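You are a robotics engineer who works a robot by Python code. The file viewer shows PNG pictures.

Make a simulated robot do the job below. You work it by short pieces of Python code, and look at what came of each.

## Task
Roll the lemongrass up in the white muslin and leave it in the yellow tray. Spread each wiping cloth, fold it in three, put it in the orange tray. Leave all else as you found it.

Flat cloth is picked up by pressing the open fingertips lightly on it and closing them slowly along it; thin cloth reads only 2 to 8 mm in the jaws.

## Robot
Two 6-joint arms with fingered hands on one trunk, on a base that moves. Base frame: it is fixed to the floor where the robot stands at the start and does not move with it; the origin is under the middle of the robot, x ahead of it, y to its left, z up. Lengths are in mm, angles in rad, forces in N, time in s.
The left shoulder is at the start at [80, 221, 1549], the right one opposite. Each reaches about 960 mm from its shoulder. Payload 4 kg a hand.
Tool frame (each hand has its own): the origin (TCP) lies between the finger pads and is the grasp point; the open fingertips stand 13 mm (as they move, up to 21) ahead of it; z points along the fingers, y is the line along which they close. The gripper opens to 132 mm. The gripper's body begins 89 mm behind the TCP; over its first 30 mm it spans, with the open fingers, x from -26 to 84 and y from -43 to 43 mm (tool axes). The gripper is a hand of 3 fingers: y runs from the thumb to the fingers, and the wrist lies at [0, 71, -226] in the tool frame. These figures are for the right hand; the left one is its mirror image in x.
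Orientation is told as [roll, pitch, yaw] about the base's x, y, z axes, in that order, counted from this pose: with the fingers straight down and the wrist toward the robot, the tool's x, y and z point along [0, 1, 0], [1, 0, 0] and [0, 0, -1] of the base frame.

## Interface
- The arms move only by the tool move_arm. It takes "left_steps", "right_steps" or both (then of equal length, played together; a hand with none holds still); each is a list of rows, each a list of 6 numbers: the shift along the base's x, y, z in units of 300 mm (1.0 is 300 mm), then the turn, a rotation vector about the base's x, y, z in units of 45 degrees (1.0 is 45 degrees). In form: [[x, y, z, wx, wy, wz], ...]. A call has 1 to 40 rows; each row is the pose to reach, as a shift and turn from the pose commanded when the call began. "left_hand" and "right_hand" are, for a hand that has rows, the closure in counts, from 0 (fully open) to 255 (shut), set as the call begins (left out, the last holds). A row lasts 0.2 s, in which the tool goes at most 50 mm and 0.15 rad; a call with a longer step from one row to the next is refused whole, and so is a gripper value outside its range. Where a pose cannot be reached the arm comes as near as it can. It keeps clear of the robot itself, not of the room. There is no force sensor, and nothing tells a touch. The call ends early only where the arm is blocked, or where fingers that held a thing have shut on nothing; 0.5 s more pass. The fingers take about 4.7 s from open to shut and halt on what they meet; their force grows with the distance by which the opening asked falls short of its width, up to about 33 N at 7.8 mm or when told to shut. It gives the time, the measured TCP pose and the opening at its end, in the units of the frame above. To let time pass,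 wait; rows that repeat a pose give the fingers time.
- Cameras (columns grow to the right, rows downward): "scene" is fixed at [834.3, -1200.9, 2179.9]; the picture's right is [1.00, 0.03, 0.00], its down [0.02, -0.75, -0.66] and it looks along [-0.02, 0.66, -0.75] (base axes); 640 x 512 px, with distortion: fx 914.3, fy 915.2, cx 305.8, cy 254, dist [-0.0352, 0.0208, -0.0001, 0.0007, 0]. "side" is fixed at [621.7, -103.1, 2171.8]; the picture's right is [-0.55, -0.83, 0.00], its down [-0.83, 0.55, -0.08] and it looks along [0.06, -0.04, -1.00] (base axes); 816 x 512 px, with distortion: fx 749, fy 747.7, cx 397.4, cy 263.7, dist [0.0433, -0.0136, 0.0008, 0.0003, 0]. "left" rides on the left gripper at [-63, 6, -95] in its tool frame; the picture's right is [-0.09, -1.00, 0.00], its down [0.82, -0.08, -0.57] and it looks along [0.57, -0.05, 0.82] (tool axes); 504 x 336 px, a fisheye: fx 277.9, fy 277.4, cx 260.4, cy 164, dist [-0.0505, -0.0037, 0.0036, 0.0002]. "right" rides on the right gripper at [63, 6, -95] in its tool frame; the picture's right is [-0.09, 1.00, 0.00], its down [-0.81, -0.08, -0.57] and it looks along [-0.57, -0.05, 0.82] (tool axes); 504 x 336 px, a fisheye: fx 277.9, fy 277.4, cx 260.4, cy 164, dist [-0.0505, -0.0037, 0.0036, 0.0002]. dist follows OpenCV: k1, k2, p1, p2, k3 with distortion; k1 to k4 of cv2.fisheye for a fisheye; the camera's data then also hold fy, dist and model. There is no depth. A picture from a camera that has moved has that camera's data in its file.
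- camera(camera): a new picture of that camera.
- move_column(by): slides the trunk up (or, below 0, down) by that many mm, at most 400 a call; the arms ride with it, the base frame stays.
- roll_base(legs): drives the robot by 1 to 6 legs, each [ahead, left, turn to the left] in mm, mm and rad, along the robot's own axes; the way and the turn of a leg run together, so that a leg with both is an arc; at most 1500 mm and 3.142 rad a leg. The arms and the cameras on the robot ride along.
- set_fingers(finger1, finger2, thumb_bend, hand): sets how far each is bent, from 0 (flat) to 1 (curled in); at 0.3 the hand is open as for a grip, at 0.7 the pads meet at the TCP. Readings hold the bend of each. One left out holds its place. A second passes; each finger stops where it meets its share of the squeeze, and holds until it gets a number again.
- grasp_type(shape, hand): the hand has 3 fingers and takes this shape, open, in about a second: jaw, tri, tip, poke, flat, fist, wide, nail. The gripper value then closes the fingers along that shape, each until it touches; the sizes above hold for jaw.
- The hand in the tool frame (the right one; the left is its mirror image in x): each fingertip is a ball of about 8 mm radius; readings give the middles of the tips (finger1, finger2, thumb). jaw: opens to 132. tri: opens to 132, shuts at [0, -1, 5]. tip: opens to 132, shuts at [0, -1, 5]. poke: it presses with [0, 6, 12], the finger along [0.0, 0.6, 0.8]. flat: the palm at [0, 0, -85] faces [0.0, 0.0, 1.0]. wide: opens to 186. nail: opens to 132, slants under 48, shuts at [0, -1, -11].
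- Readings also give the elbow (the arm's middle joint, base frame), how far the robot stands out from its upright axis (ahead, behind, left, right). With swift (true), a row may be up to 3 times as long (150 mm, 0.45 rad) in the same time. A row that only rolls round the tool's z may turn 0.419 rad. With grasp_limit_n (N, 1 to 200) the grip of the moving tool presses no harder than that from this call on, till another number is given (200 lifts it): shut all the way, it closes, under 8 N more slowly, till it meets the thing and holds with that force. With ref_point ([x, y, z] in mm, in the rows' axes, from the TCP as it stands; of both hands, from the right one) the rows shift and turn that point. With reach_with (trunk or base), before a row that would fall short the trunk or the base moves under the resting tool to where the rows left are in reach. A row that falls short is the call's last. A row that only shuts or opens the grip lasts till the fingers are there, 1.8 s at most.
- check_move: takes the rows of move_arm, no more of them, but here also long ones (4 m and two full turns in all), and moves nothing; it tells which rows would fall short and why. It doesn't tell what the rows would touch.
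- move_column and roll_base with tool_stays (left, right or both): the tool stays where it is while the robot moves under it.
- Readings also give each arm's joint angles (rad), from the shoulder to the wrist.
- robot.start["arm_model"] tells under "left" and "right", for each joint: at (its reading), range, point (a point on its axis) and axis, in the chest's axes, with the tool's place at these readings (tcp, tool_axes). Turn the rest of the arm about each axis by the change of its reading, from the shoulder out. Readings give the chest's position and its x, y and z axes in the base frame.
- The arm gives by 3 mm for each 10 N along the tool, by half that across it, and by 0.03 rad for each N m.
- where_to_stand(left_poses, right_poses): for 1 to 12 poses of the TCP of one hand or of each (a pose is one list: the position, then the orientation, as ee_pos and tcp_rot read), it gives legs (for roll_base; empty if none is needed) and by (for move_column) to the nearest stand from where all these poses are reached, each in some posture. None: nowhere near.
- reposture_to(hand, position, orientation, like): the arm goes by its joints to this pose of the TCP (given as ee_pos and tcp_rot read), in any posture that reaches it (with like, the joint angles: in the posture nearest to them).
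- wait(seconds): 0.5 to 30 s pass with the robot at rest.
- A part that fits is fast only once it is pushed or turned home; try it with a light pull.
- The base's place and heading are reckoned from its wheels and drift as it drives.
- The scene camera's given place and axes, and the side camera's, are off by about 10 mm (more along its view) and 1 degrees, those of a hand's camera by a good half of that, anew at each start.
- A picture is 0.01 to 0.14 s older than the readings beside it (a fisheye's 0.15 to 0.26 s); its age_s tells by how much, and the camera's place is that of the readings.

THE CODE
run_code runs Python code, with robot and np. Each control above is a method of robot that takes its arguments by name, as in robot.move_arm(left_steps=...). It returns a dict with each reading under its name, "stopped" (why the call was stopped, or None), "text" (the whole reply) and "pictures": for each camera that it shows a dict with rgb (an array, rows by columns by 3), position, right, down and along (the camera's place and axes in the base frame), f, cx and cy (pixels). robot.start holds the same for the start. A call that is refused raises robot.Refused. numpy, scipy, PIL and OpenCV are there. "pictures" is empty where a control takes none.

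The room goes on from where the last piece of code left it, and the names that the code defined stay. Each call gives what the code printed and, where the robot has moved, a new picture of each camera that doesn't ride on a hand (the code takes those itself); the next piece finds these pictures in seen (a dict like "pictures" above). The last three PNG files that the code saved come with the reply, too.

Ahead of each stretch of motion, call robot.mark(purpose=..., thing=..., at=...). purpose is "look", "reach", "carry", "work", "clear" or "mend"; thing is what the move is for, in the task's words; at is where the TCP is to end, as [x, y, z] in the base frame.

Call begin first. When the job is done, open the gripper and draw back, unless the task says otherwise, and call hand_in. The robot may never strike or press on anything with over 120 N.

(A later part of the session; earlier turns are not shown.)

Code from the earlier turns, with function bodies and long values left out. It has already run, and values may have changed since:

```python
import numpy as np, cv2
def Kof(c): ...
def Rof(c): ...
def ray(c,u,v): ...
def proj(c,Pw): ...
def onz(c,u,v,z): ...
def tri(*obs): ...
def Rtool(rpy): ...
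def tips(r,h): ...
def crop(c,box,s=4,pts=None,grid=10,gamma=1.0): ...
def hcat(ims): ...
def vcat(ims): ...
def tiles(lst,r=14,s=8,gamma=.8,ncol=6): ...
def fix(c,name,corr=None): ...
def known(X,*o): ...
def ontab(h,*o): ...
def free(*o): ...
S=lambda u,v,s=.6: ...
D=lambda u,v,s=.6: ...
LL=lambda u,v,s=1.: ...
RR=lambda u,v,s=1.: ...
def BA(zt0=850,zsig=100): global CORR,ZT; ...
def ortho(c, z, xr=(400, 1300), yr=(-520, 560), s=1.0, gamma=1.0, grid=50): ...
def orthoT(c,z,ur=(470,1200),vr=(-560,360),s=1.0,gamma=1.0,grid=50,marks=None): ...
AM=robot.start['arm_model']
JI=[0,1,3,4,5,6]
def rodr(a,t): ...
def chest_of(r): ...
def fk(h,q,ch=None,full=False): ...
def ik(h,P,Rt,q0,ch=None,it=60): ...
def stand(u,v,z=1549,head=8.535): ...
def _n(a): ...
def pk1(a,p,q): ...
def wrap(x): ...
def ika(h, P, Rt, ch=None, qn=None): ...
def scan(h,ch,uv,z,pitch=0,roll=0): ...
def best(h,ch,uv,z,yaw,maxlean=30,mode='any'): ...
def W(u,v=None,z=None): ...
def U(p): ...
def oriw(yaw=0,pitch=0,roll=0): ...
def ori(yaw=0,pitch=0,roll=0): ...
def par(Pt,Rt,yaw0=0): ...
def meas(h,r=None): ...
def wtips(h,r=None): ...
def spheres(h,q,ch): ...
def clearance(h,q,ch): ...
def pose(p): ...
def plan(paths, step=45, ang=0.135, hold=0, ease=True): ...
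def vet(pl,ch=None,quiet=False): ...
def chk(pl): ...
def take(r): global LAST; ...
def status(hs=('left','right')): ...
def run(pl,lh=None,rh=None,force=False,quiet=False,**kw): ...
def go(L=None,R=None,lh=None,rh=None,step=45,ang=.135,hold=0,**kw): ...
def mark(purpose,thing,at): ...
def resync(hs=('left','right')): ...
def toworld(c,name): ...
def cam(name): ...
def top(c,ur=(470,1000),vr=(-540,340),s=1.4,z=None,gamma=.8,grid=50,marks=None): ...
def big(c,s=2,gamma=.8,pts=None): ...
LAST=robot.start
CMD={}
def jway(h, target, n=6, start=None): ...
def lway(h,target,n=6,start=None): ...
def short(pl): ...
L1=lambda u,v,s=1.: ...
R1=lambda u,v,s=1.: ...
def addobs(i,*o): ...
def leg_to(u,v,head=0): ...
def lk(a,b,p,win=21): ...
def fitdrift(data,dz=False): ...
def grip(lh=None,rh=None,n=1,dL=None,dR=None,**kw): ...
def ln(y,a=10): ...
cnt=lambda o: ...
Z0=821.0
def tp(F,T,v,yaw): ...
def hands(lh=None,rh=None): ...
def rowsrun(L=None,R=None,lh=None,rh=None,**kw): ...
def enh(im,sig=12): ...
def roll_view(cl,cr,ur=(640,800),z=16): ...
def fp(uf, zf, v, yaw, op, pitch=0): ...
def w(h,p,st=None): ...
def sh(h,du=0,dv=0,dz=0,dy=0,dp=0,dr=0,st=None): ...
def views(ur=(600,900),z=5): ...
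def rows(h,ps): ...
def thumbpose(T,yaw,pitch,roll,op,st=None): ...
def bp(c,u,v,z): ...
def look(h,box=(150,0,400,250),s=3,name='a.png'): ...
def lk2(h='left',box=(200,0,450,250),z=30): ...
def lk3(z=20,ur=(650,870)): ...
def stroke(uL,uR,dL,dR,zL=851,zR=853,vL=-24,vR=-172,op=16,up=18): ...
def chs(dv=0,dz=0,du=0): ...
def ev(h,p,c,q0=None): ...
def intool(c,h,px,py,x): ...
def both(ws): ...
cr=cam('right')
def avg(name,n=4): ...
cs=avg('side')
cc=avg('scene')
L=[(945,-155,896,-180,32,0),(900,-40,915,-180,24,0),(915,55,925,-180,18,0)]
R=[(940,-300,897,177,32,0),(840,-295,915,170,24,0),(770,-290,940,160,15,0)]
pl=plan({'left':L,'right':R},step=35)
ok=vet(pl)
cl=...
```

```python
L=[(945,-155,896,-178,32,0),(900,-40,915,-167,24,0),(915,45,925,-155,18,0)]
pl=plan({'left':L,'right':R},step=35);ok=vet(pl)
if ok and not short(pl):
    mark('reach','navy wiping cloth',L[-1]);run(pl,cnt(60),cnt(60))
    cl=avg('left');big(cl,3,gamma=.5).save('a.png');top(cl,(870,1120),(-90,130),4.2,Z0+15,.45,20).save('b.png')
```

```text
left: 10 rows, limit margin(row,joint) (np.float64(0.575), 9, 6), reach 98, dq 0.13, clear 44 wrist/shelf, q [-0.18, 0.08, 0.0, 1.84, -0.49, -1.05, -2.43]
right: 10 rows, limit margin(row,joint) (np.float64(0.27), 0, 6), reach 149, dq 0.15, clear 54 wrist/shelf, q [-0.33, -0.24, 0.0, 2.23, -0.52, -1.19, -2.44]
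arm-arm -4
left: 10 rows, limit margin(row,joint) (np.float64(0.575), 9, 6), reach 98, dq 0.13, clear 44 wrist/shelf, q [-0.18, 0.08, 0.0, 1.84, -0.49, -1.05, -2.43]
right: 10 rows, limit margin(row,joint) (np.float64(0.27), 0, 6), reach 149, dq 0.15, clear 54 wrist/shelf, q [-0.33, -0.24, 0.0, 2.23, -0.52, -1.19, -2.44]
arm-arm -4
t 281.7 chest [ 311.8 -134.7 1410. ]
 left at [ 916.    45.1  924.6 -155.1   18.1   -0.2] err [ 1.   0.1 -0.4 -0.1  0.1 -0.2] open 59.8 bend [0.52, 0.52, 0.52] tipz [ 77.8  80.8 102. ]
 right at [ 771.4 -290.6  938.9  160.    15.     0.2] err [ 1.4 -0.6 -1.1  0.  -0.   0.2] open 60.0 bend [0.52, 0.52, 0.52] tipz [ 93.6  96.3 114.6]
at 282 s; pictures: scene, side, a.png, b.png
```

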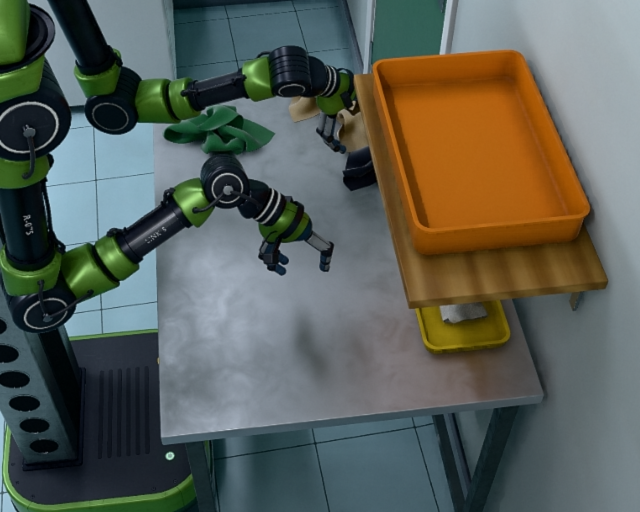

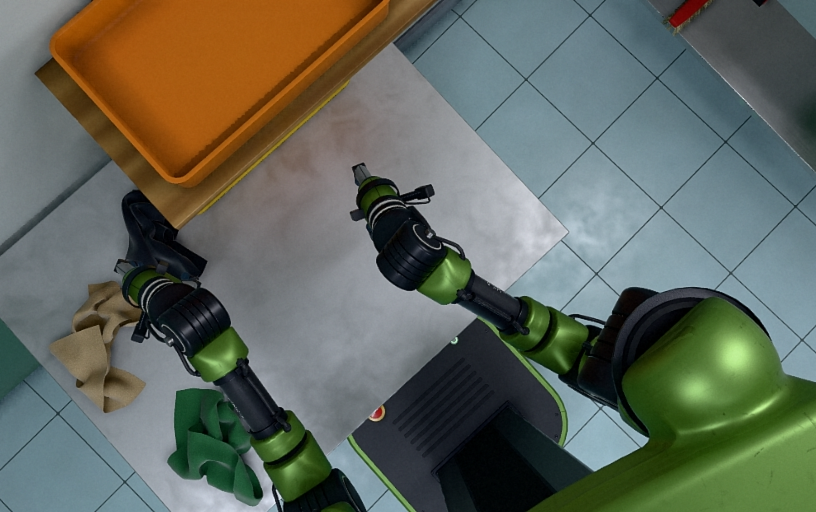

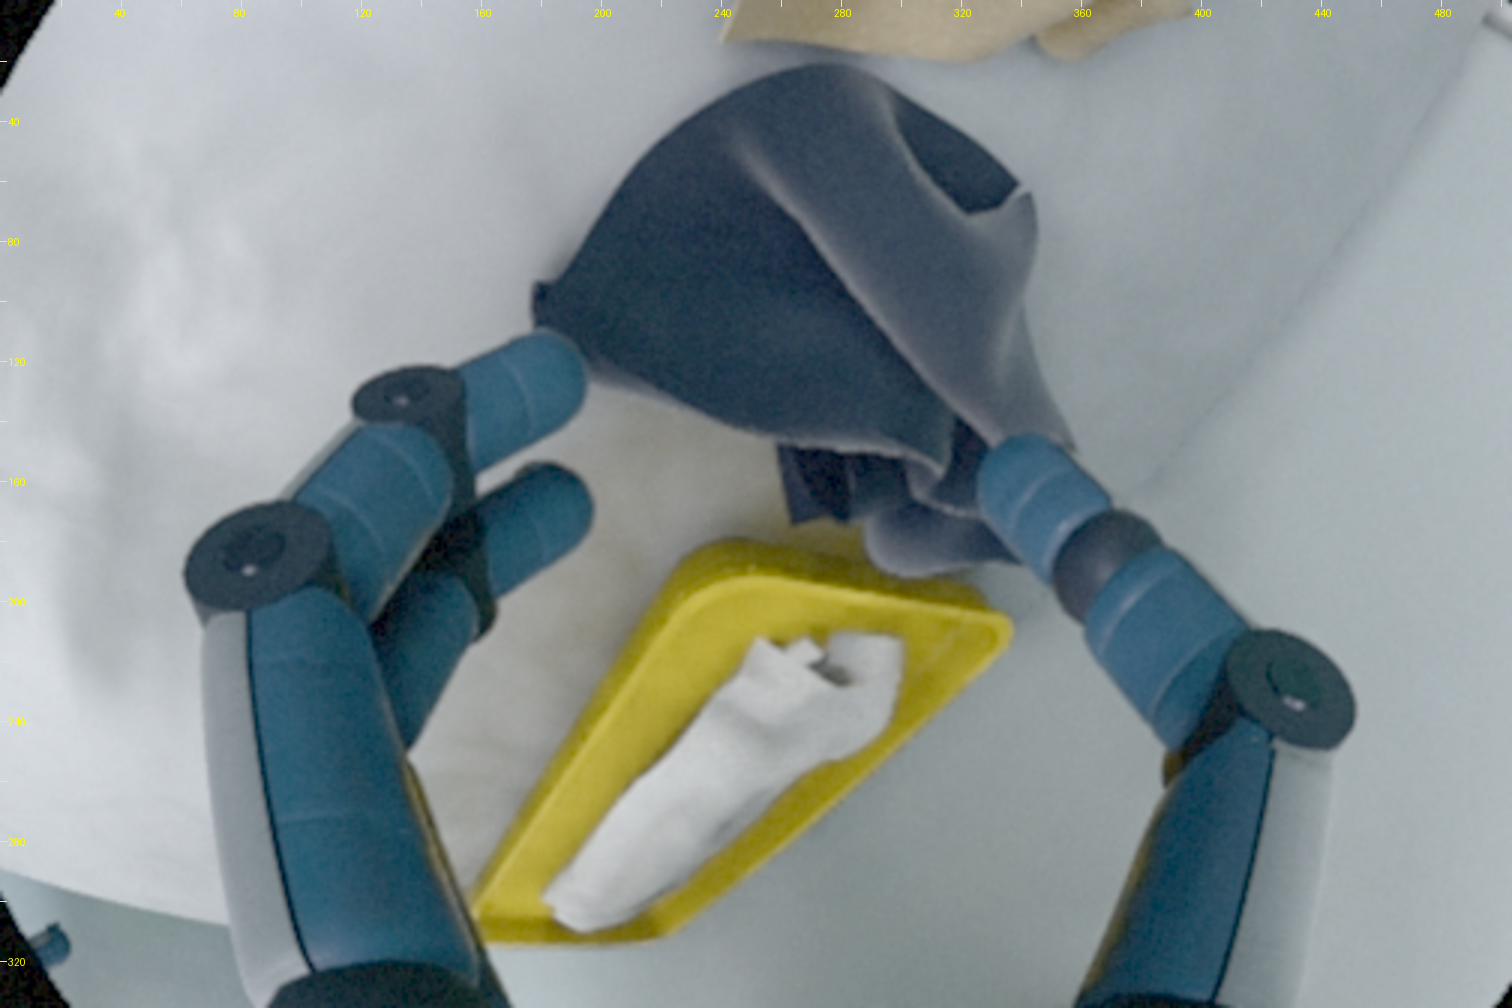

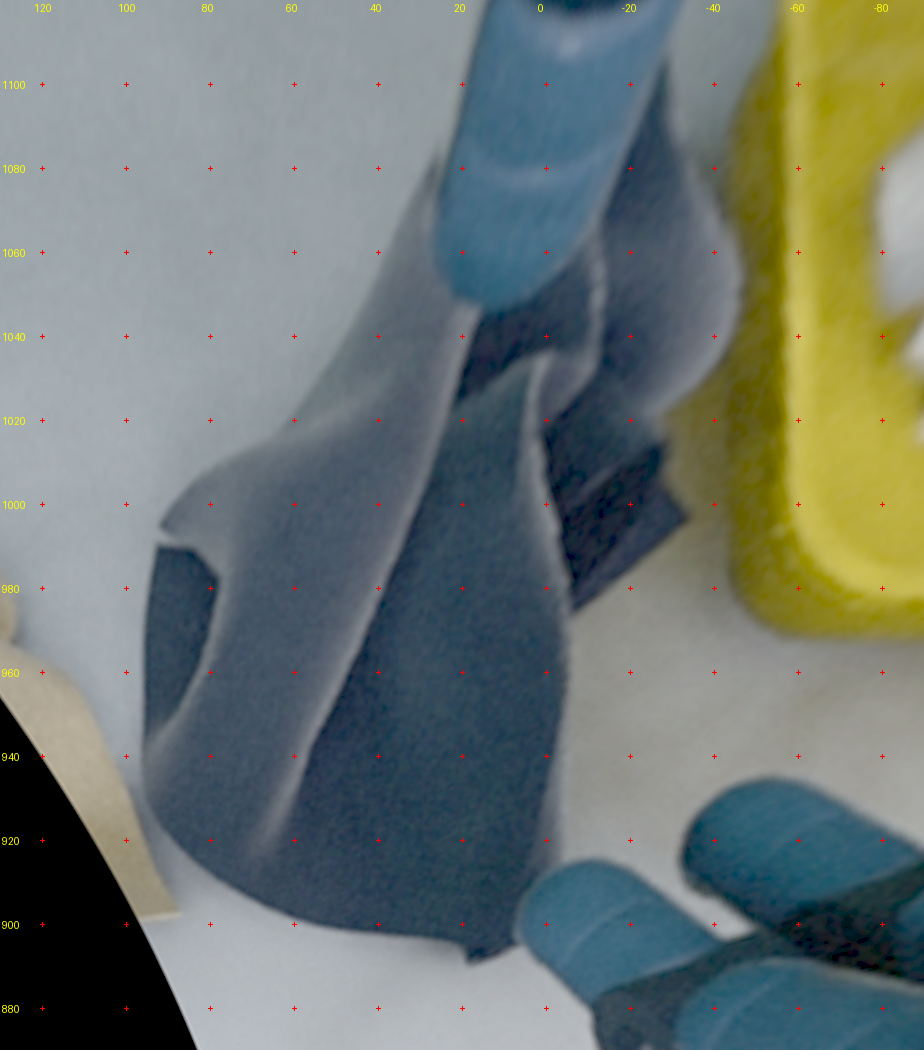

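```python
cs_t=cs;cc_t=cc   # pictures from before the hand covered the cloths
print('tan c',tri((cl,240,13.5),bp(cs_t,904.5,92.5,15)))
print('navy',tri((cl,178,93),bp(cs_t,893.5,17,15)),tri((cl,343,64),bp(cs_t,1004,92,15)))
crop(cc_t,(280,78,380,200),8,gamma=.7).save('a.png')
for n,p in(('A',(904.5,92.5)),('B',(814,208.5)),('C',(948,201.5)),('D',(1014,168))):
    c,x,y=bp(cs_t,*p,15);P=np.array([onz(c,x,y,Z0+z) for z in(0,10,20,30,40)]);print(n,np.round(P[[0,-1]]).tolist(),np.round(proj(cc_t,P),1).tolist())
cr=avg('right');big(cr,3,gamma=.7).save('b.png')
```

```text
tan c (array([899.5,  88.8, 851.4]), [1.4, 1.4])
navy (array([892.7,  17.4, 832.9]), [1.5, 1.5]) (array([1006.6,   92.8,  824. ]), [1.9, 1.9])
A [[908.0, 96.0, 821.0], [899.0, 87.0, 861.0]] [[343.6, 154.5], [342.8, 151.8], [342.0, 149.2], [341.3, 146.5], [340.5, 143.8]]
B [[816.0, 213.0, 821.0], [810.0, 201.0, 861.0]] [[294.4, 121.5], [293.8, 119.1], [293.2, 116.6], [292.6, 114.1], [291.9, 111.5]]
C [[952.0, 206.0, 821.0], [941.0, 194.0, 861.0]] [[355.6, 118.5], [354.8, 116.0], [354.0, 113.6], [353.2, 111.1], [352.4, 108.5]]
D [[1019.0, 172.0, 821.0], [1006.0, 161.0, 861.0]] [[388.0, 126.2], [387.2, 123.7], [386.3, 121.1], [385.4, 118.6], [384.6, 116.0]]
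at 282 s; pictures: a.png, b.png
```

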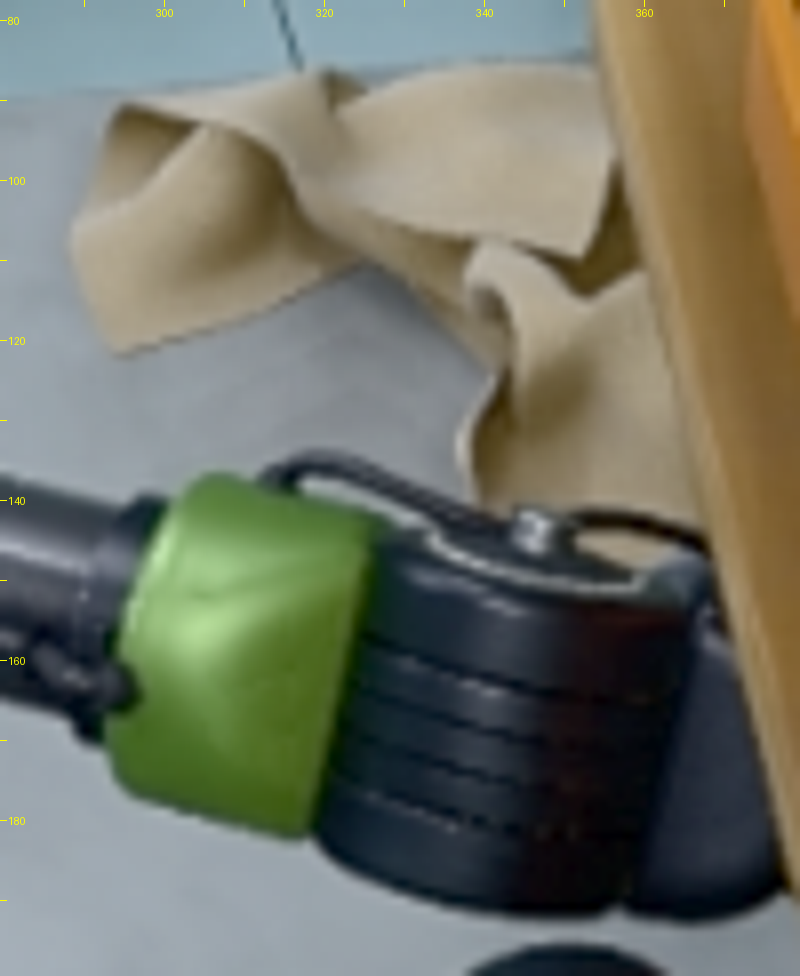

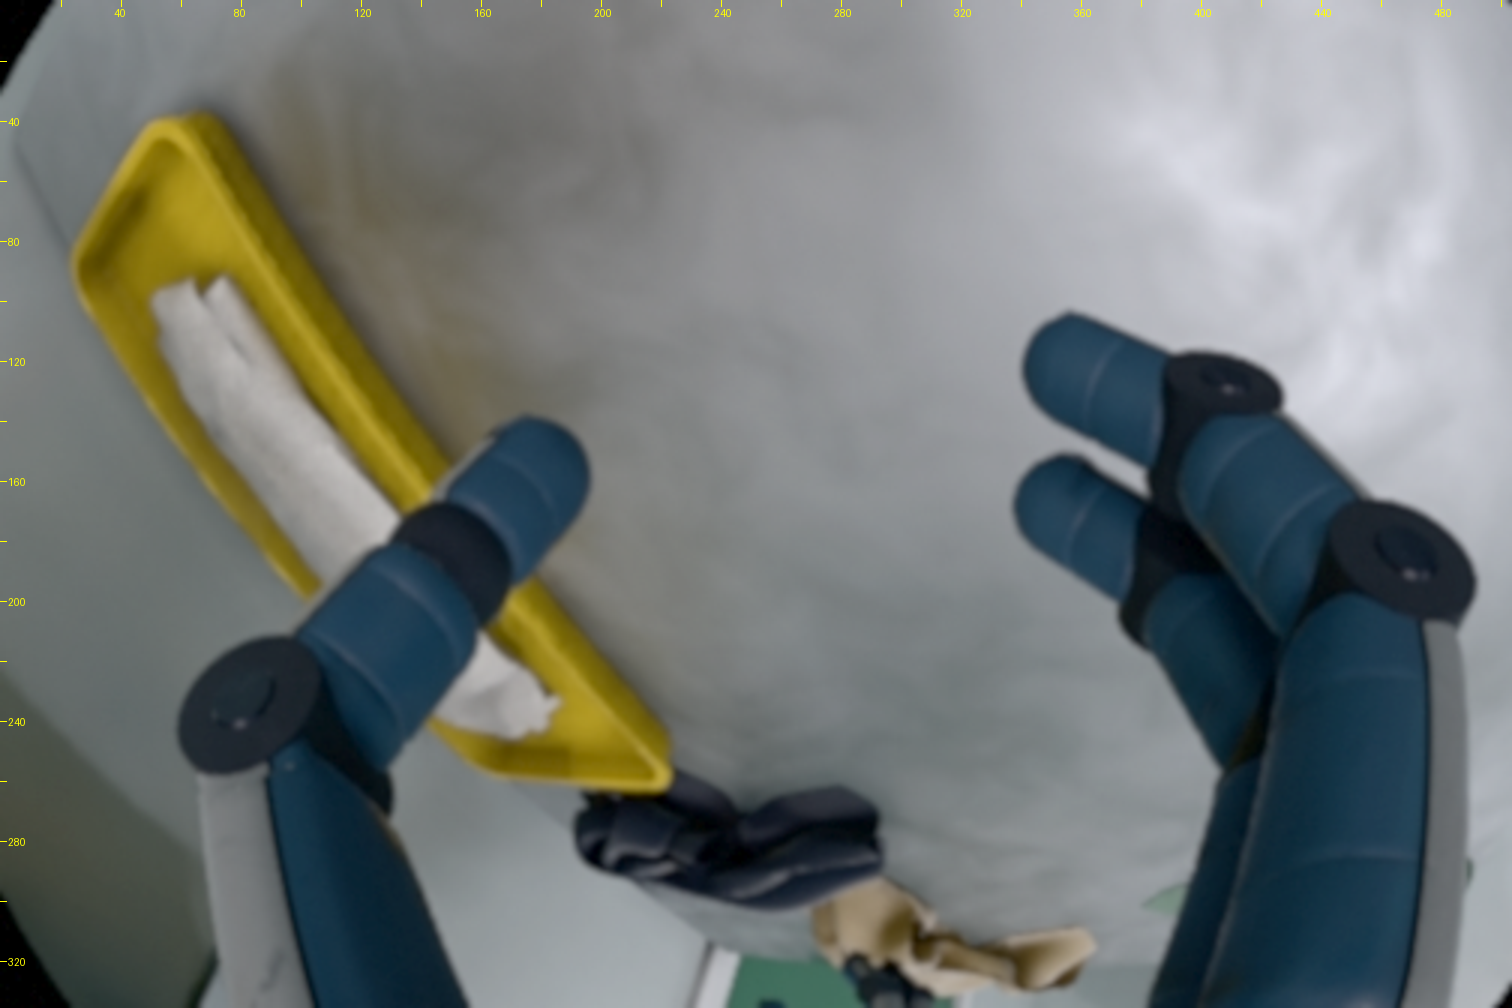

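```python
cc=avg('scene')
c,x,y=bp(cs_t,904.5,92.5,15);P=np.array([onz(c,x,y,Z0+z) for z in(0,10,20,30,40)])
hcat([crop(cc,(320,120,380,175),12,proj(cc,P),gamma=.7),crop(cr,(265,275,320,325),13,proj(cr,P),gamma=.7)]).save('a.png')
crop(cl,(220,0,400,40),8,proj(cl,P),gamma=.8).save('b.png');print(cl['position'])
```

```text
[ 850.3  103.3 1008.6]
at 282 s; pictures: a.png, b.png
```

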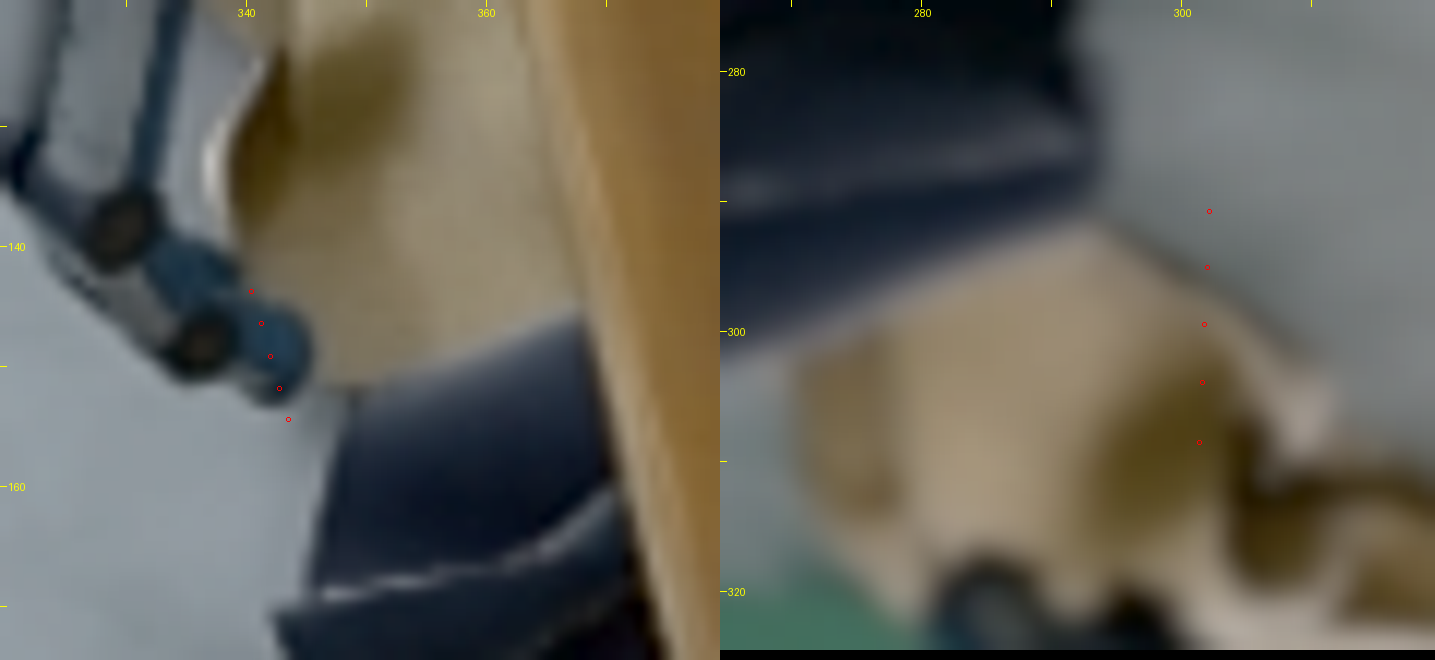

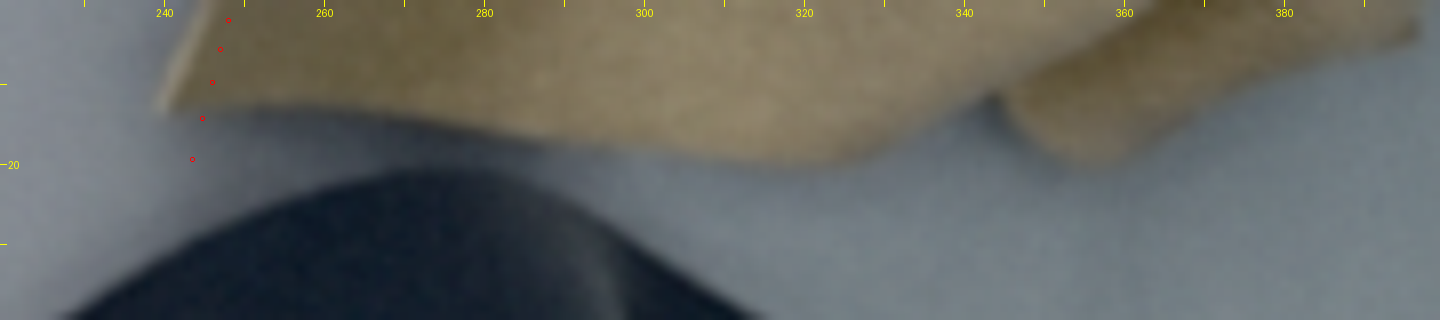

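```python
def fingerpose(F,yaw,pitch,roll,op,st=None):
    R=oriw(yaw,pitch,roll);P=np.array(F,float)-R@np.array([0,(op+17.5)/2,5])
    return tuple(P)+(yaw,pitch,roll)+(() if st is None else (st,))
a=w('left',fingerpose((884,82,Z0+45),-145,12,8,36));b=w('left',fingerpose((885,83,Z0+12),-145,12,8,36),14)
mark('reach','tan wiping cloth',b)
go(L=[a,b],lh=cnt(36),step=25)
print(wtips('left'));cl=look('left',(150,20,400,270))
```

```text
left: 6 rows, limit margin(row,joint) (np.float64(0.61), 0, 6), reach 166, dq 0.06, clear 69 wrist/shelf, q [-0.14, 0.1, 0.0, 1.6, -0.71, -1.03, -2.22]
t 283.3 chest [ 311.9 -134.7 1410. ]
 left at [ 904.6   96.9  844.1 -145.1   11.9    8.1] err [ 0.6 -0.3 -0.5 -0.1 -0.1  0.1] open 35.0 bend [0.59, 0.59, 0.6] tipz [ 2.4  3.1 16.3]
[[877.8  93.3 832.2]
 [891.3  74.  833. ]
 [926.2 113.  846.2]]
at 283 s; pictures: scene, side, a.png
```

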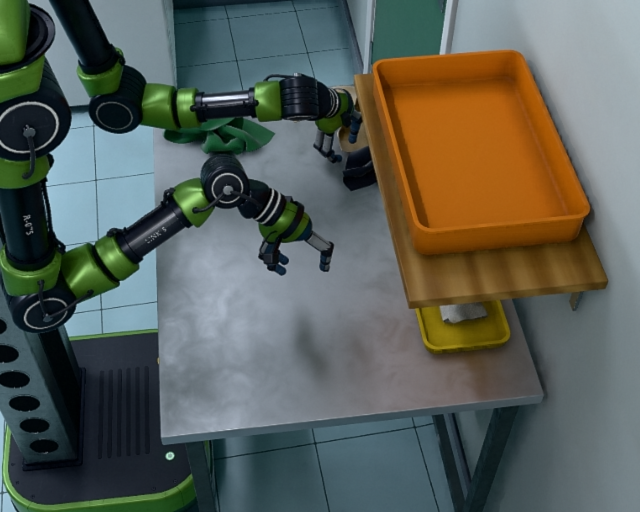

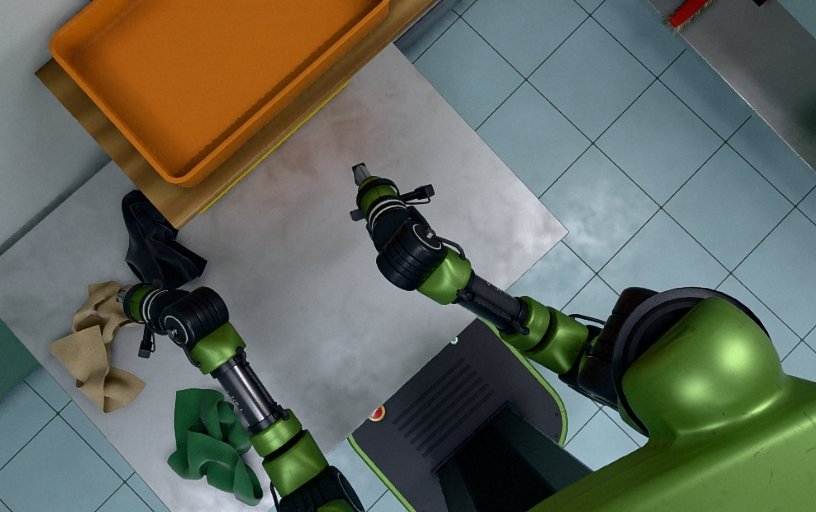

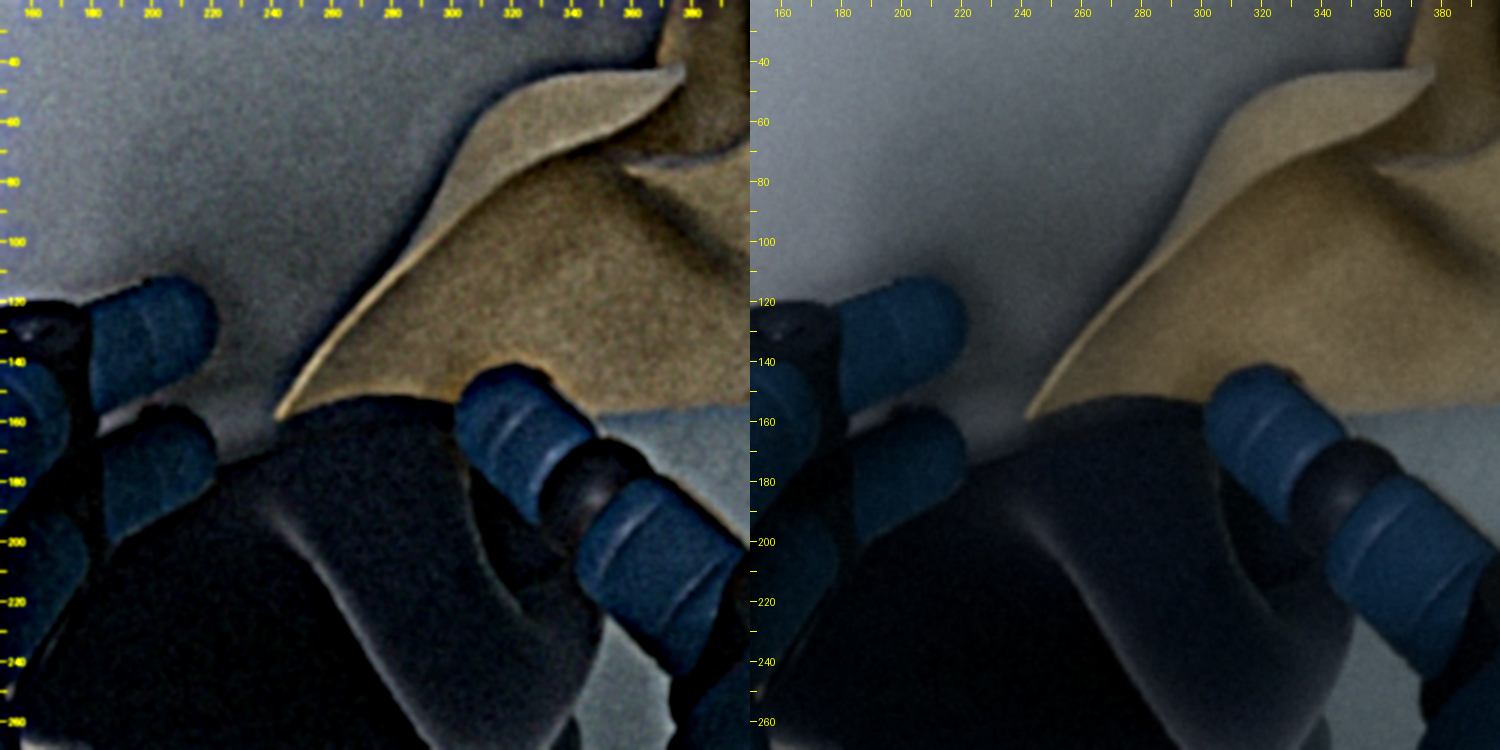

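```python
print(tri((cl,241,159),bp(cs_t,904.5,92.5,15)),cl['position'])
for z in(10,20,28): print(z,[np.round(onz(cl,x,y,Z0+z)[:2]).tolist() for x,y in((241,159),(255,138),(285,108),(320,76),(260,153),(280,151),(300,153))])
```

```text
(array([901.3,  90.4, 839.5]), [2.6, 2.6]) [838.2 133.4 939.3]
10 [[904.0, 86.0], [902.0, 99.0], [904.0, 118.0], [907.0, 140.0], [910.0, 93.0], [918.0, 100.0], [929.0, 104.0]]
20 [[898.0, 90.0], [896.0, 102.0], [898.0, 120.0], [900.0, 140.0], [903.0, 97.0], [911.0, 103.0], [920.0, 107.0]]
28 [[893.0, 94.0], [892.0, 104.0], [893.0, 121.0], [895.0, 139.0], [898.0, 100.0], [905.0, 105.0], [914.0, 109.0]]
at 283 s; pictures: none, as the robot has not moved
```

```python
s0=CMD['left'].copy()
ops=[36,33,27,21,15,9,3,-4,-4];Fs=[(887,86),(892,89),(897,92),(901,95),(904,97),(906,98.5),(907,99.5),(908,100),(908,100)]
PL=np.array([w('left',fingerpose((f[0],f[1],Z0+9.8),-145,12,8,o)) for f,o in zip(Fs,ops)])
run({'left':PL[:2]},quiet=True)
run({'left':PL[2:]},lh=255,grasp_limit_n=25,quiet=True);status(['left'])
cl=look('left',(150,20,400,270))
```

```text
left at [ 911.7  102.8  837.9 -145.1   12.     8.2] err [ 0.6 -0.3  0.5 -0.1 -0.   0.2] open 0.0 bend [0.7, 0.69, 0.7] tipz [-0.7 -0.9  4.1]
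at 286 s; pictures: scene, side, a.png
```

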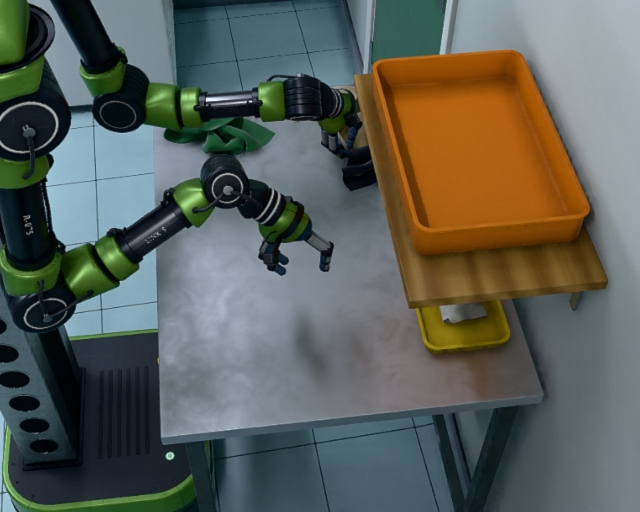

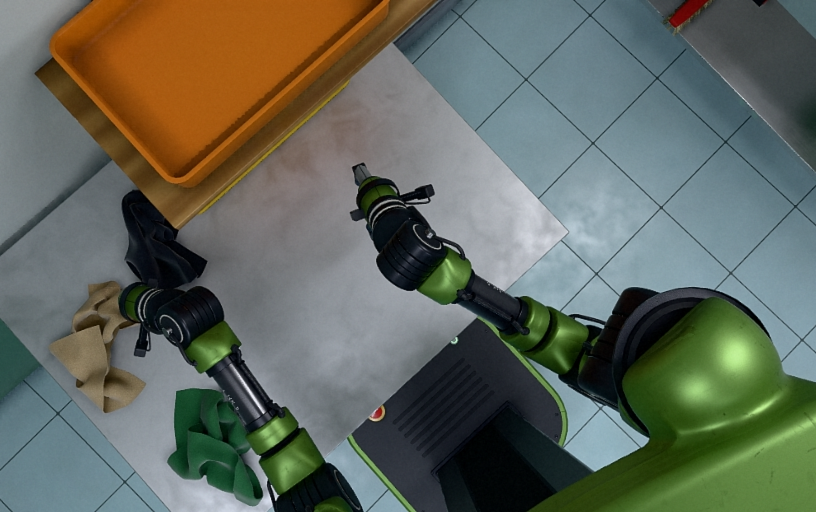

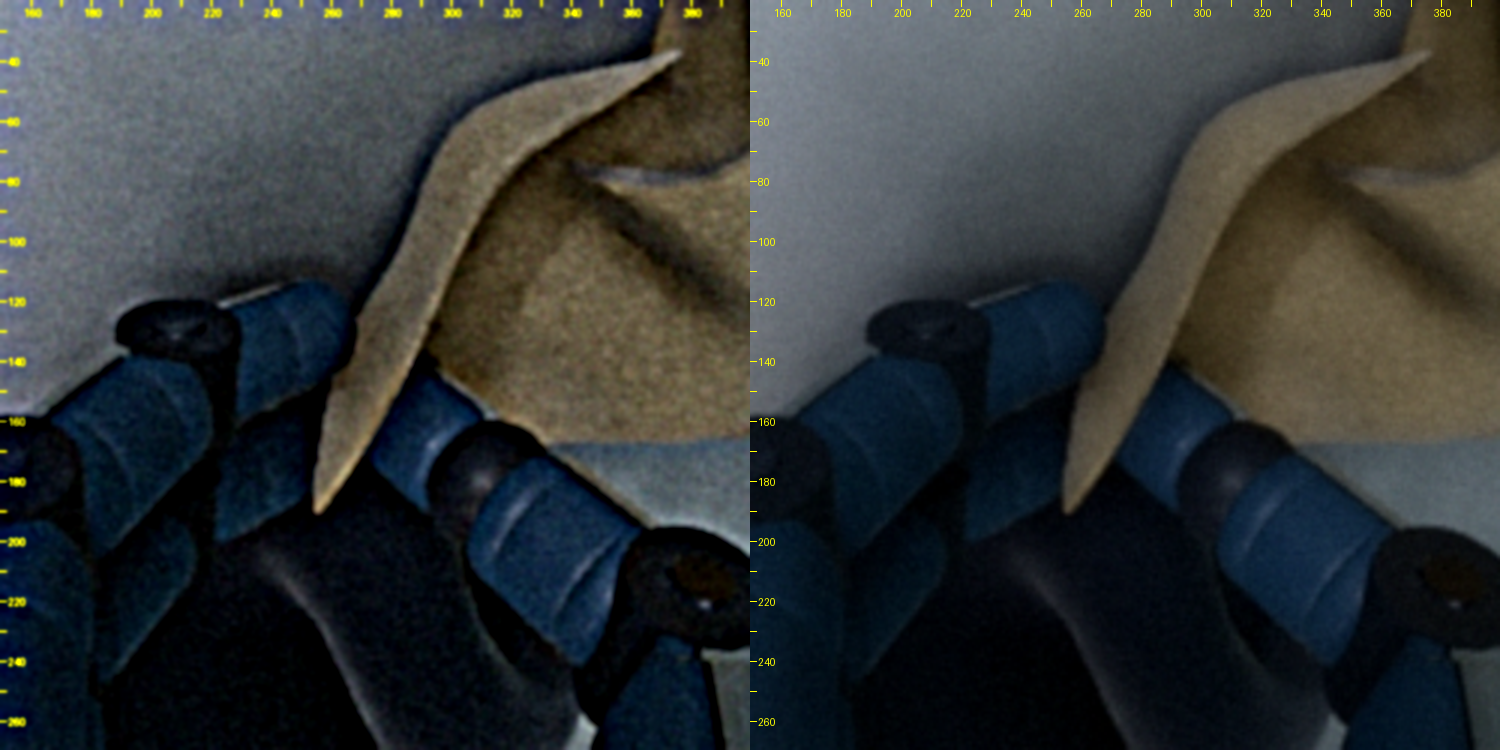

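```python
mark('work','tan wiping cloth',(760,0,1290))
r=take(robot.move_column(by=150));print(r['stopped'],r['t'],U(r['chest position']))
for h in CMD: CMD[h]=CMD[h]+[0,0,150,0,0,0]
status()
ch=chest_of(LAST)
for u in(700,760,820):
  for yaw,p,ro in((-180,0,0),(-180,20,0),(-180,20,-30),(-160,20,-20),(-135,20,0),(-180,40,-30)):
    print(u,yaw,p,ro,ev('left',(u,-10,1280,yaw,p,ro),ch,np.array(LAST['left_joint angles']))[1:],end=' | ')
  print()
cl=look('left',(100,0,450,336),2)
```

```text
None 288.6 [ 311.7 -134.7 1559.7]
 left at [ 911.5  103.   986.  -145.1   11.9    8.1] err [ 0.4 -0.  -1.4 -0.1 -0.1  0.1] open 0.0 bend [0.7, 0.72, 0.7] tipz [148.  151.6 153.1]
 right at [ 771.7 -290.8 1088.1  160.2   15.     0.2] err [ 1.7 -0.8 -1.9  0.2 -0.   0.2] open 60.0 bend [0.52, 0.52, 0.52] tipz [242.8 245.5 263.8]
700 -180 0 0 (-0.1, 454, 235, 'palm/o_front') | 700 -180 20 0 (-0.18, 505, 261, 'palm/o_front') | 700 -180 20 -30 (-0.2, 510, 273, 'palm/o_front') | 700 -160 20 -20 (-0.22, 517, 270, 'palm/o_front') | 700 -135 20 0 (-0.07, 467, 261, 'palm/o_front') | 700 -180 40 -30 (-0.19, 506, 289, 'palm/o_front') | 
760 -180 0 0 (-0.02, 398, 195, 'palm/o_front') | 760 -180 20 0 (-0.04, 455, 216, 'palm/o_front') | 760 -180 20 -30 (-0.05, 458, 229, 'palm/o_front') | 760 -160 20 -20 (-0.06, 464, 226, 'palm/o_front') | 760 -135 20 0 (0.07, 419, 216, 'palm/o_front') | 760 -180 40 -30 (-0.07, 467, 242, 'palm/o_front') | 
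820 -180 0 0 (-0.0, 342, 164, 'palm/o_front') | 820 -180 20 0 (0.03, 402, 178, 'palm/o_front') | 820 -180 20 -30 (0.12, 404, 194, 'palm/o_front') | 820 -160 20 -20 (0.11, 408, 190, 'palm/o_front') | 820 -135 20 0 (0.18, 368, 178, 'palm/o_front') | 820 -180 40 -30 (0.06, 422, 200, 'palm/o_front') |
at 289 s; pictures: scene, side, a.png
```

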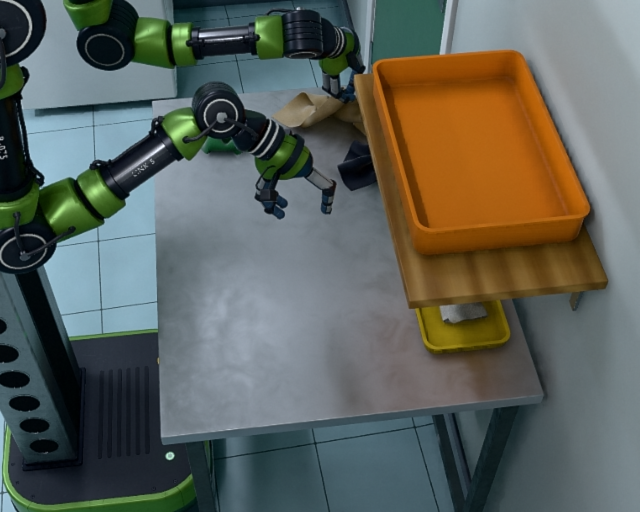

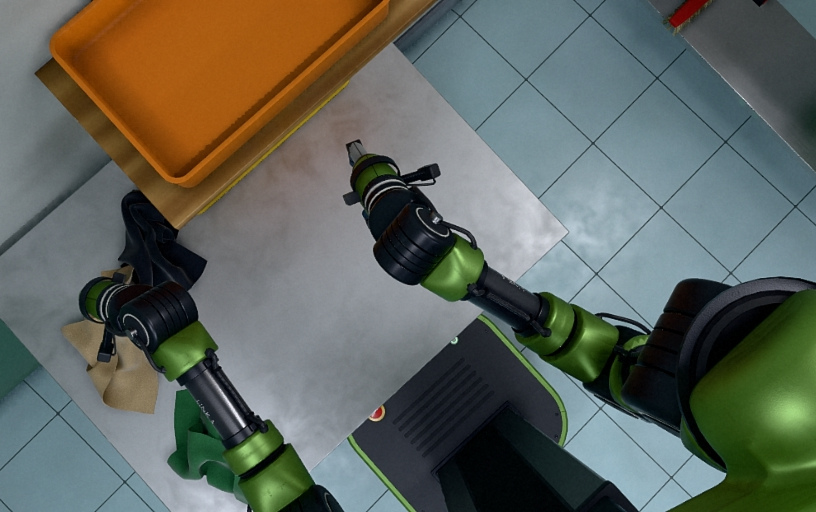

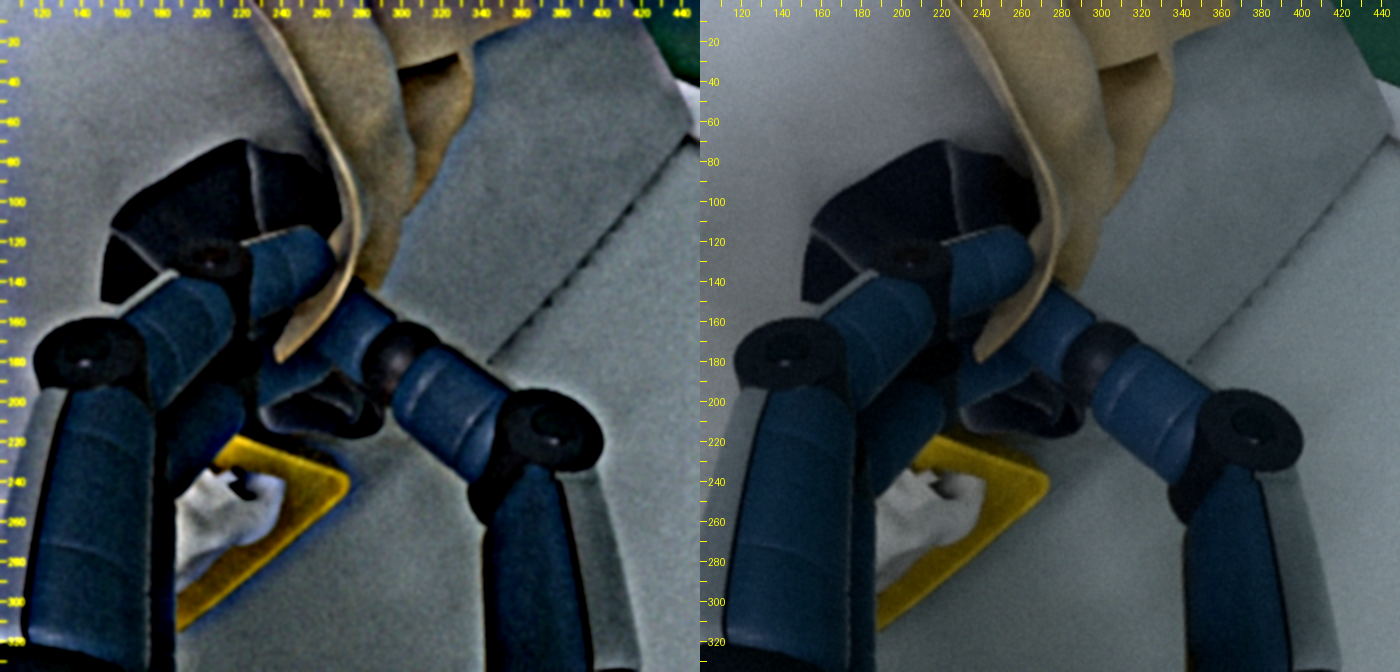

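```python
def evj(h,p,c=None):
    c=c or chest_of(LAST);q,mg,rs=ika(h,*pose(np.array(p,float)),c,np.array(LAST[h+'_joint angles']))
    rg=np.array(AM[h]['range']);j=JI[int(np.argmin(np.minimum(q-rg[:,0],rg[:,1]-q)[JI]))]
    return f'{mg:.2f}/{j}'+('' if rs>0 else ' FAR')
print('left hang')
for u,v,z in((780,-20,1250),(800,-80,1250),(780,40,1250),(780,0,1150),(650,0,1000)):
    print((u,v,z))
    for yaw in(-180,-160,-135):
        print('  ',yaw,[(p,ro,evj('left',(u,v,z,yaw,p,ro))) for p in(0,25) for ro in(0,-30,-55,-80)])
print('right')
for u,v,z in((780,-60,970),(780,-270,1150),(650,-270,1000),(550,-270,850),(830,-270,850)):
    print((u,v,z))
    for yaw in(180,150,0):
        print('  ',yaw,[(p,ro,evj('right',(u,v,z,yaw,p,ro))) for p in(0,25) for ro in(0,30,55,80)])
```

```text
left hang
(780, -20, 1250)
   -180 [(0, 0, '0.04/6'), (0, -30, '0.20/3'), (0, -55, '0.31/6'), (0, -80, '0.23/6'), (25, 0, '0.04/3'), (25, -30, '0.03/3'), (25, -55, '0.04/6'), (25, -80, '0.43/3')]
   -160 [(0, 0, '0.04/5'), (0, -30, '0.14/5'), (0, -55, '0.29/3'), (0, -80, '0.47/3'), (25, 0, '0.08/3'), (25, -30, '0.02/3'), (25, -55, '0.14/3'), (25, -80, '0.36/3')]
   -135 [(0, 0, '-0.09/5'), (0, -30, '-0.09/5'), (0, -55, '0.10/5'), (0, -80, '0.32/5'), (25, 0, '0.14/3'), (25, -30, '0.03/3'), (25, -55, '0.11/3'), (25, -80, '0.31/3')]
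(800, -80, 1250)
   -180 [(0, 0, '0.13/6'), (0, -30, '0.27/3'), (0, -55, '0.35/3'), (0, -80, '0.29/6'), (25, 0, '0.17/3'), (25, -30, '0.10/3'), (25, -55, '0.22/6'), (25, -80, '-0.10/6')]
   -160 [(0, 0, '0.06/5'), (0, -30, '0.18/5'), (0, -55, '0.33/3'), (0, -80, '0.48/3'), (25, 0, '0.22/3'), (25, -30, '0.10/3'), (25, -55, '0.18/3'), (25, -80, '0.38/3')]
   -135 [(0, 0, '-0.09/5'), (0, -30, '-0.06/5'), (0, -55, '0.16/5'), (0, -80, '0.43/5'), (25, 0, '0.24/5'), (25, -30, '0.13/3'), (25, -55, '0.16/3'), (25, -80, '0.33/3')]
(780, 40, 1250)
   -180 [(0, 0, '-0.06/6'), (0, -30, '0.17/6'), (0, -55, '0.22/6'), (0, -80, '0.19/6'), (25, 0, '-0.01/6'), (25, -30, '-0.01/6'), (25, -55, '-0.07/6'), (25, -80, '0.49/3')]
   -160 [(0, 0, '0.06/5'), (0, -30, '0.12/5'), (0, -55, '0.29/5'), (0, -80, '0.45/5'), (25, 0, '0.01/3'), (25, -30, '0.02/3'), (25, -55, '0.18/3'), (25, -80, '0.30/6')]
   -135 [(0, 0, '-0.05/5'), (0, -30, '-0.09/5'), (0, -55, '0.05/5'), (0, -80, '0.22/5'), (25, 0, '0.06/3'), (25, -30, '0.02/3'), (25, -55, '0.15/3'), (25, -80, '0.37/3')]
(780, 0, 1150)
   -180 [(0, 0, '0.06/6'), (0, -30, '0.09/6'), (0, -55, '0.03/6'), (0, -80, '-0.08/6'), (25, 0, '0.20/3'), (25, -30, '-0.08/6'), (25, -55, '0.44/3'), (25, -80, '0.73/3')]
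   -160 [(0, 0, '0.34/5'), (0, -30, '0.33/3'), (0, -55, '0.41/6'), (0, -80, '0.32/6'), (25, 0, '0.23/3'), (25, -30, '0.21/3'), (25, -55, '0.20/6'), (25, -80, '0.00/6')]
   -135 [(0, 0, '0.15/5'), (0, -30, '0.23/5'), (0, -55, '0.36/5'), (0, -80, '0.47/5'), (25, 0, '0.27/3'), (25, -30, '0.20/3'), (25, -55, '0.32/3'), (25, -80, '0.58/3')]
(650, 0, 1000)
   -180 [(0, 0, '0.33/6'), (0, -30, '0.31/4'), (0, -55, '0.67/3'), (0, -80, '0.57/5'), (25, 0, '0.41/3'), (25, -30, '0.43/1'), (25, -55, '0.57/1'), (25, -80, '0.62/5')]
   -160 [(0, 0, '0.40/3'), (0, -30, '0.30/6'), (0, -55, '-0.07/6'), (0, -80, '0.63/5'), (25, 0, '0.43/3'), (25, -30, '0.36/6'), (25, -55, '0.53/1'), (25, -80, '0.70/1')]
   -135 [(0, 0, '0.41/5'), (0, -30, '0.39/3'), (0, -55, '0.48/6'), (0, -80, '0.28/6'), (25, 0, '0.45/3'), (25, -30, '0.39/3'), (25, -55, '0.15/6'), (25, -80, '-0.05/6')]
right
(780, -60, 970)
   180 [(0, 0, '0.67/6'), (0, 30, '0.56/6'), (0, 55, '0.00/6'), (0, 80, '1.12/3'), (25, 0, '0.97/0'), (25, 30, '0.90/3'), (25, 55, '0.95/1'), (25, 80, '1.07/3')]
   150 [(0, 0, '0.54/5'), (0, 30, '0.89/5'), (0, 55, '0.92/6'), (0, 80, '0.27/6'), (25, 0, '0.67/5'), (25, 30, '0.89/3'), (25, 55, '0.95/1'), (25, 80, '1.01/1')]
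   0 [(0, 0, '-0.10/5'), (0, 30, '-0.01/5'), (0, 55, '0.06/5'), (0, 80, '0.14/5 FAR'), (25, 0, '0.12/5'), (25, 30, '0.32/5'), (25, 55, '0.41/5'), (25, 80, '0.36/5')]
(780, -270, 1150)
   180 [(0, 0, '0.06/6'), (0, 30, '0.08/6'), (0, 55, '0.02/6'), (0, 80, '-0.08/6'), (25, 0, '0.20/3'), (25, 30, '-0.09/6'), (25, 55, '0.44/3'), (25, 80, '0.73/3')]
   150 [(0, 0, '0.27/5'), (0, 30, '0.34/3'), (0, 55, '0.47/3'), (0, 80, '0.50/6'), (25, 0, '0.25/3'), (25, 30, '0.20/3'), (25, 55, '0.35/3'), (25, 80, '0.25/6')]
   0 [(0, 0, '-0.81/5'), (0, 30, '-0.69/5'), (0, 55, '-0.60/5'), (0, 80, '-0.55/5'), (25, 0, '-0.52/5'), (25, 30, '-0.40/5'), (25, 55, '-0.33/5'), (25, 80, '-0.32/5')]
(650, -270, 1000)
   180 [(0, 0, '0.32/6'), (0, 30, '0.32/4'), (0, 55, '0.68/3'), (0, 80, '0.56/5'), (25, 0, '0.41/3'), (25, 30, '0.44/1'), (25, 55, '0.58/1'), (25, 80, '0.62/5')]
   150 [(0, 0, '0.42/3'), (0, 30, '0.39/3'), (0, 55, '0.15/6'), (0, 80, '-0.01/6'), (25, 0, '0.44/3'), (25, 30, '0.42/3'), (25, 55, '0.53/1'), (25, 80, '0.70/1')]
   0 [(0, 0, '-0.46/5'), (0, 30, '-0.43/5'), (0, 55, '-0.45/5'), (0, 80, '-0.47/5'), (25, 0, '-0.03/5'), (25, 30, '-0.02/5'), (25, 55, '-0.14/5'), (25, 80, '-0.26/5')]
(550, -270, 850)
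   180 [(0, 0, '0.55/1'), (0, 30, '0.52/1'), (0, 55, '0.67/5'), (0, 80, '0.38/5'), (25, 0, '0.34/0'), (25, 30, '0.45/1'), (25, 55, '0.34/5'), (25, 80, '0.21/5')]
   150 [(0, 0, '0.63/1'), (0, 30, '0.46/6'), (0, 55, '0.64/4'), (0, 80, '0.60/5'), (25, 0, '0.40/0'), (25, 30, '0.41/1'), (25, 55, '0.59/1'), (25, 80, '0.45/5')]
   0 [(0, 0, '0.01/5'), (0, 30, '-0.01/5'), (0, 55, '-0.09/5'), (0, 80, '0.10/5 FAR'), (25, 0, '0.50/5'), (25, 30, '0.42/5'), (25, 55, '0.16/5'), (25, 80, '0.09/5')]
(830, -270, 850)
   180 [(0, 0, '0.21/6'), (0, 30, '0.50/4'), (0, 55, '0.68/3'), (0, 80, '0.18/3 FAR'), (25, 0, '1.03/1'), (25, 30, '1.05/1'), (25, 55, '0.70/3'), (25, 80, '0.18/3 FAR')]
   150 [(0, 0, '0.97/6'), (0, 30, '0.47/6'), (0, 55, '-0.11/6'), (0, 80, '0.18/3 FAR'), (25, 0, '1.08/1'), (25, 30, '0.73/6'), (25, 55, '0.95/3'), (25, 80, '0.18/3 FAR')]
   0 [(0, 0, '0.22/5'), (0, 30, '0.18/3 FAR'), (0, 55, '0.16/5 FAR'), (0, 80, '-0.06/5 FAR'), (25, 0, '0.40/5'), (25, 30, '0.42/5'), (25, 55, '0.18/3 FAR'), (25, 80, '0.18/3 FAR')]
at 289 s; pictures: none, as the robot has not moved
```

```python
L=[(865,115,1130,-150,10,-15),(800,50,1235,-155,6,-40),(775,-10,1255,-157,5,-47)]
R=[(768,-285,1060,157,12,22),(765,-270,1020,153,8,45),(762,-250,995,150,5,62)]
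pl=plan({'left':L,'right':R},step=32);ok=vet(pl)
def hang_views(ur=(600,950),vr=(-250,200)):
    cs=avg('side',2);cc=avg('scene',2);cr=avg('right',2);cl=avg('left',2)
    hcat([crop(cc,(200,30,400,260),4,gamma=.8),crop(cs,(100,170,360,400),4,gamma=.8)]).save('a.png')
    hcat([big(cl,2,gamma=.7),big(cr,2,gamma=.7)]).save('b.png');return cl,cr,cs,cc
if ok and not short(pl):
    run(pl);take(robot.wait(seconds=0.5));cl,cr,cs,cc=hang_views()
```

```text
left: 12 rows, limit margin(row,joint) (np.float64(0.183), 11, 3), reach 186, dq 0.14, clear 86 wrist/shelf, q [0.15, 0.05, 0.0, 2.38, 0.48, -1.69, -2.35]
right: 12 rows, limit margin(row,joint) (np.float64(0.226), 11, 6), reach 190, dq 0.14, clear 94 palm/shelf, q [0.24, -0.19, 0.0, 1.7, 0.84, -1.03, -2.78]
arm-arm 235
left: 12 rows, limit margin(row,joint) (np.float64(0.183), 11, 3), reach 186, dq 0.14, clear 86 wrist/shelf, q [0.15, 0.05, 0.0, 2.38, 0.48, -1.69, -2.35]
right: 12 rows, limit margin(row,joint) (np.float64(0.226), 11, 6), reach 190, dq 0.14, clear 94 palm/shelf, q [0.24, -0.19, 0.0, 1.7, 0.84, -1.03, -2.78]
arm-arm 235
t 292.0 chest [ 312.  -134.9 1559.5]
 left at [ 775.9  -10.5 1254.8 -157.     4.9  -46.8] err [ 0.9 -0.5 -0.2 -0.  -0.1  0.2] open 0.0 bend [0.7, 0.72, 0.7] tipz [413.5 431.5 421.7]
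 right at [ 763.3 -250.8  993.6  149.8    4.9   62.2] err [ 1.3 -0.8 -1.4 -0.2 -0.1  0.2] open 60.0 bend [0.52, 0.52, 0.52] tipz [166.3 185.2 146.8]
at 293 s; pictures: scene, side, a.png
```

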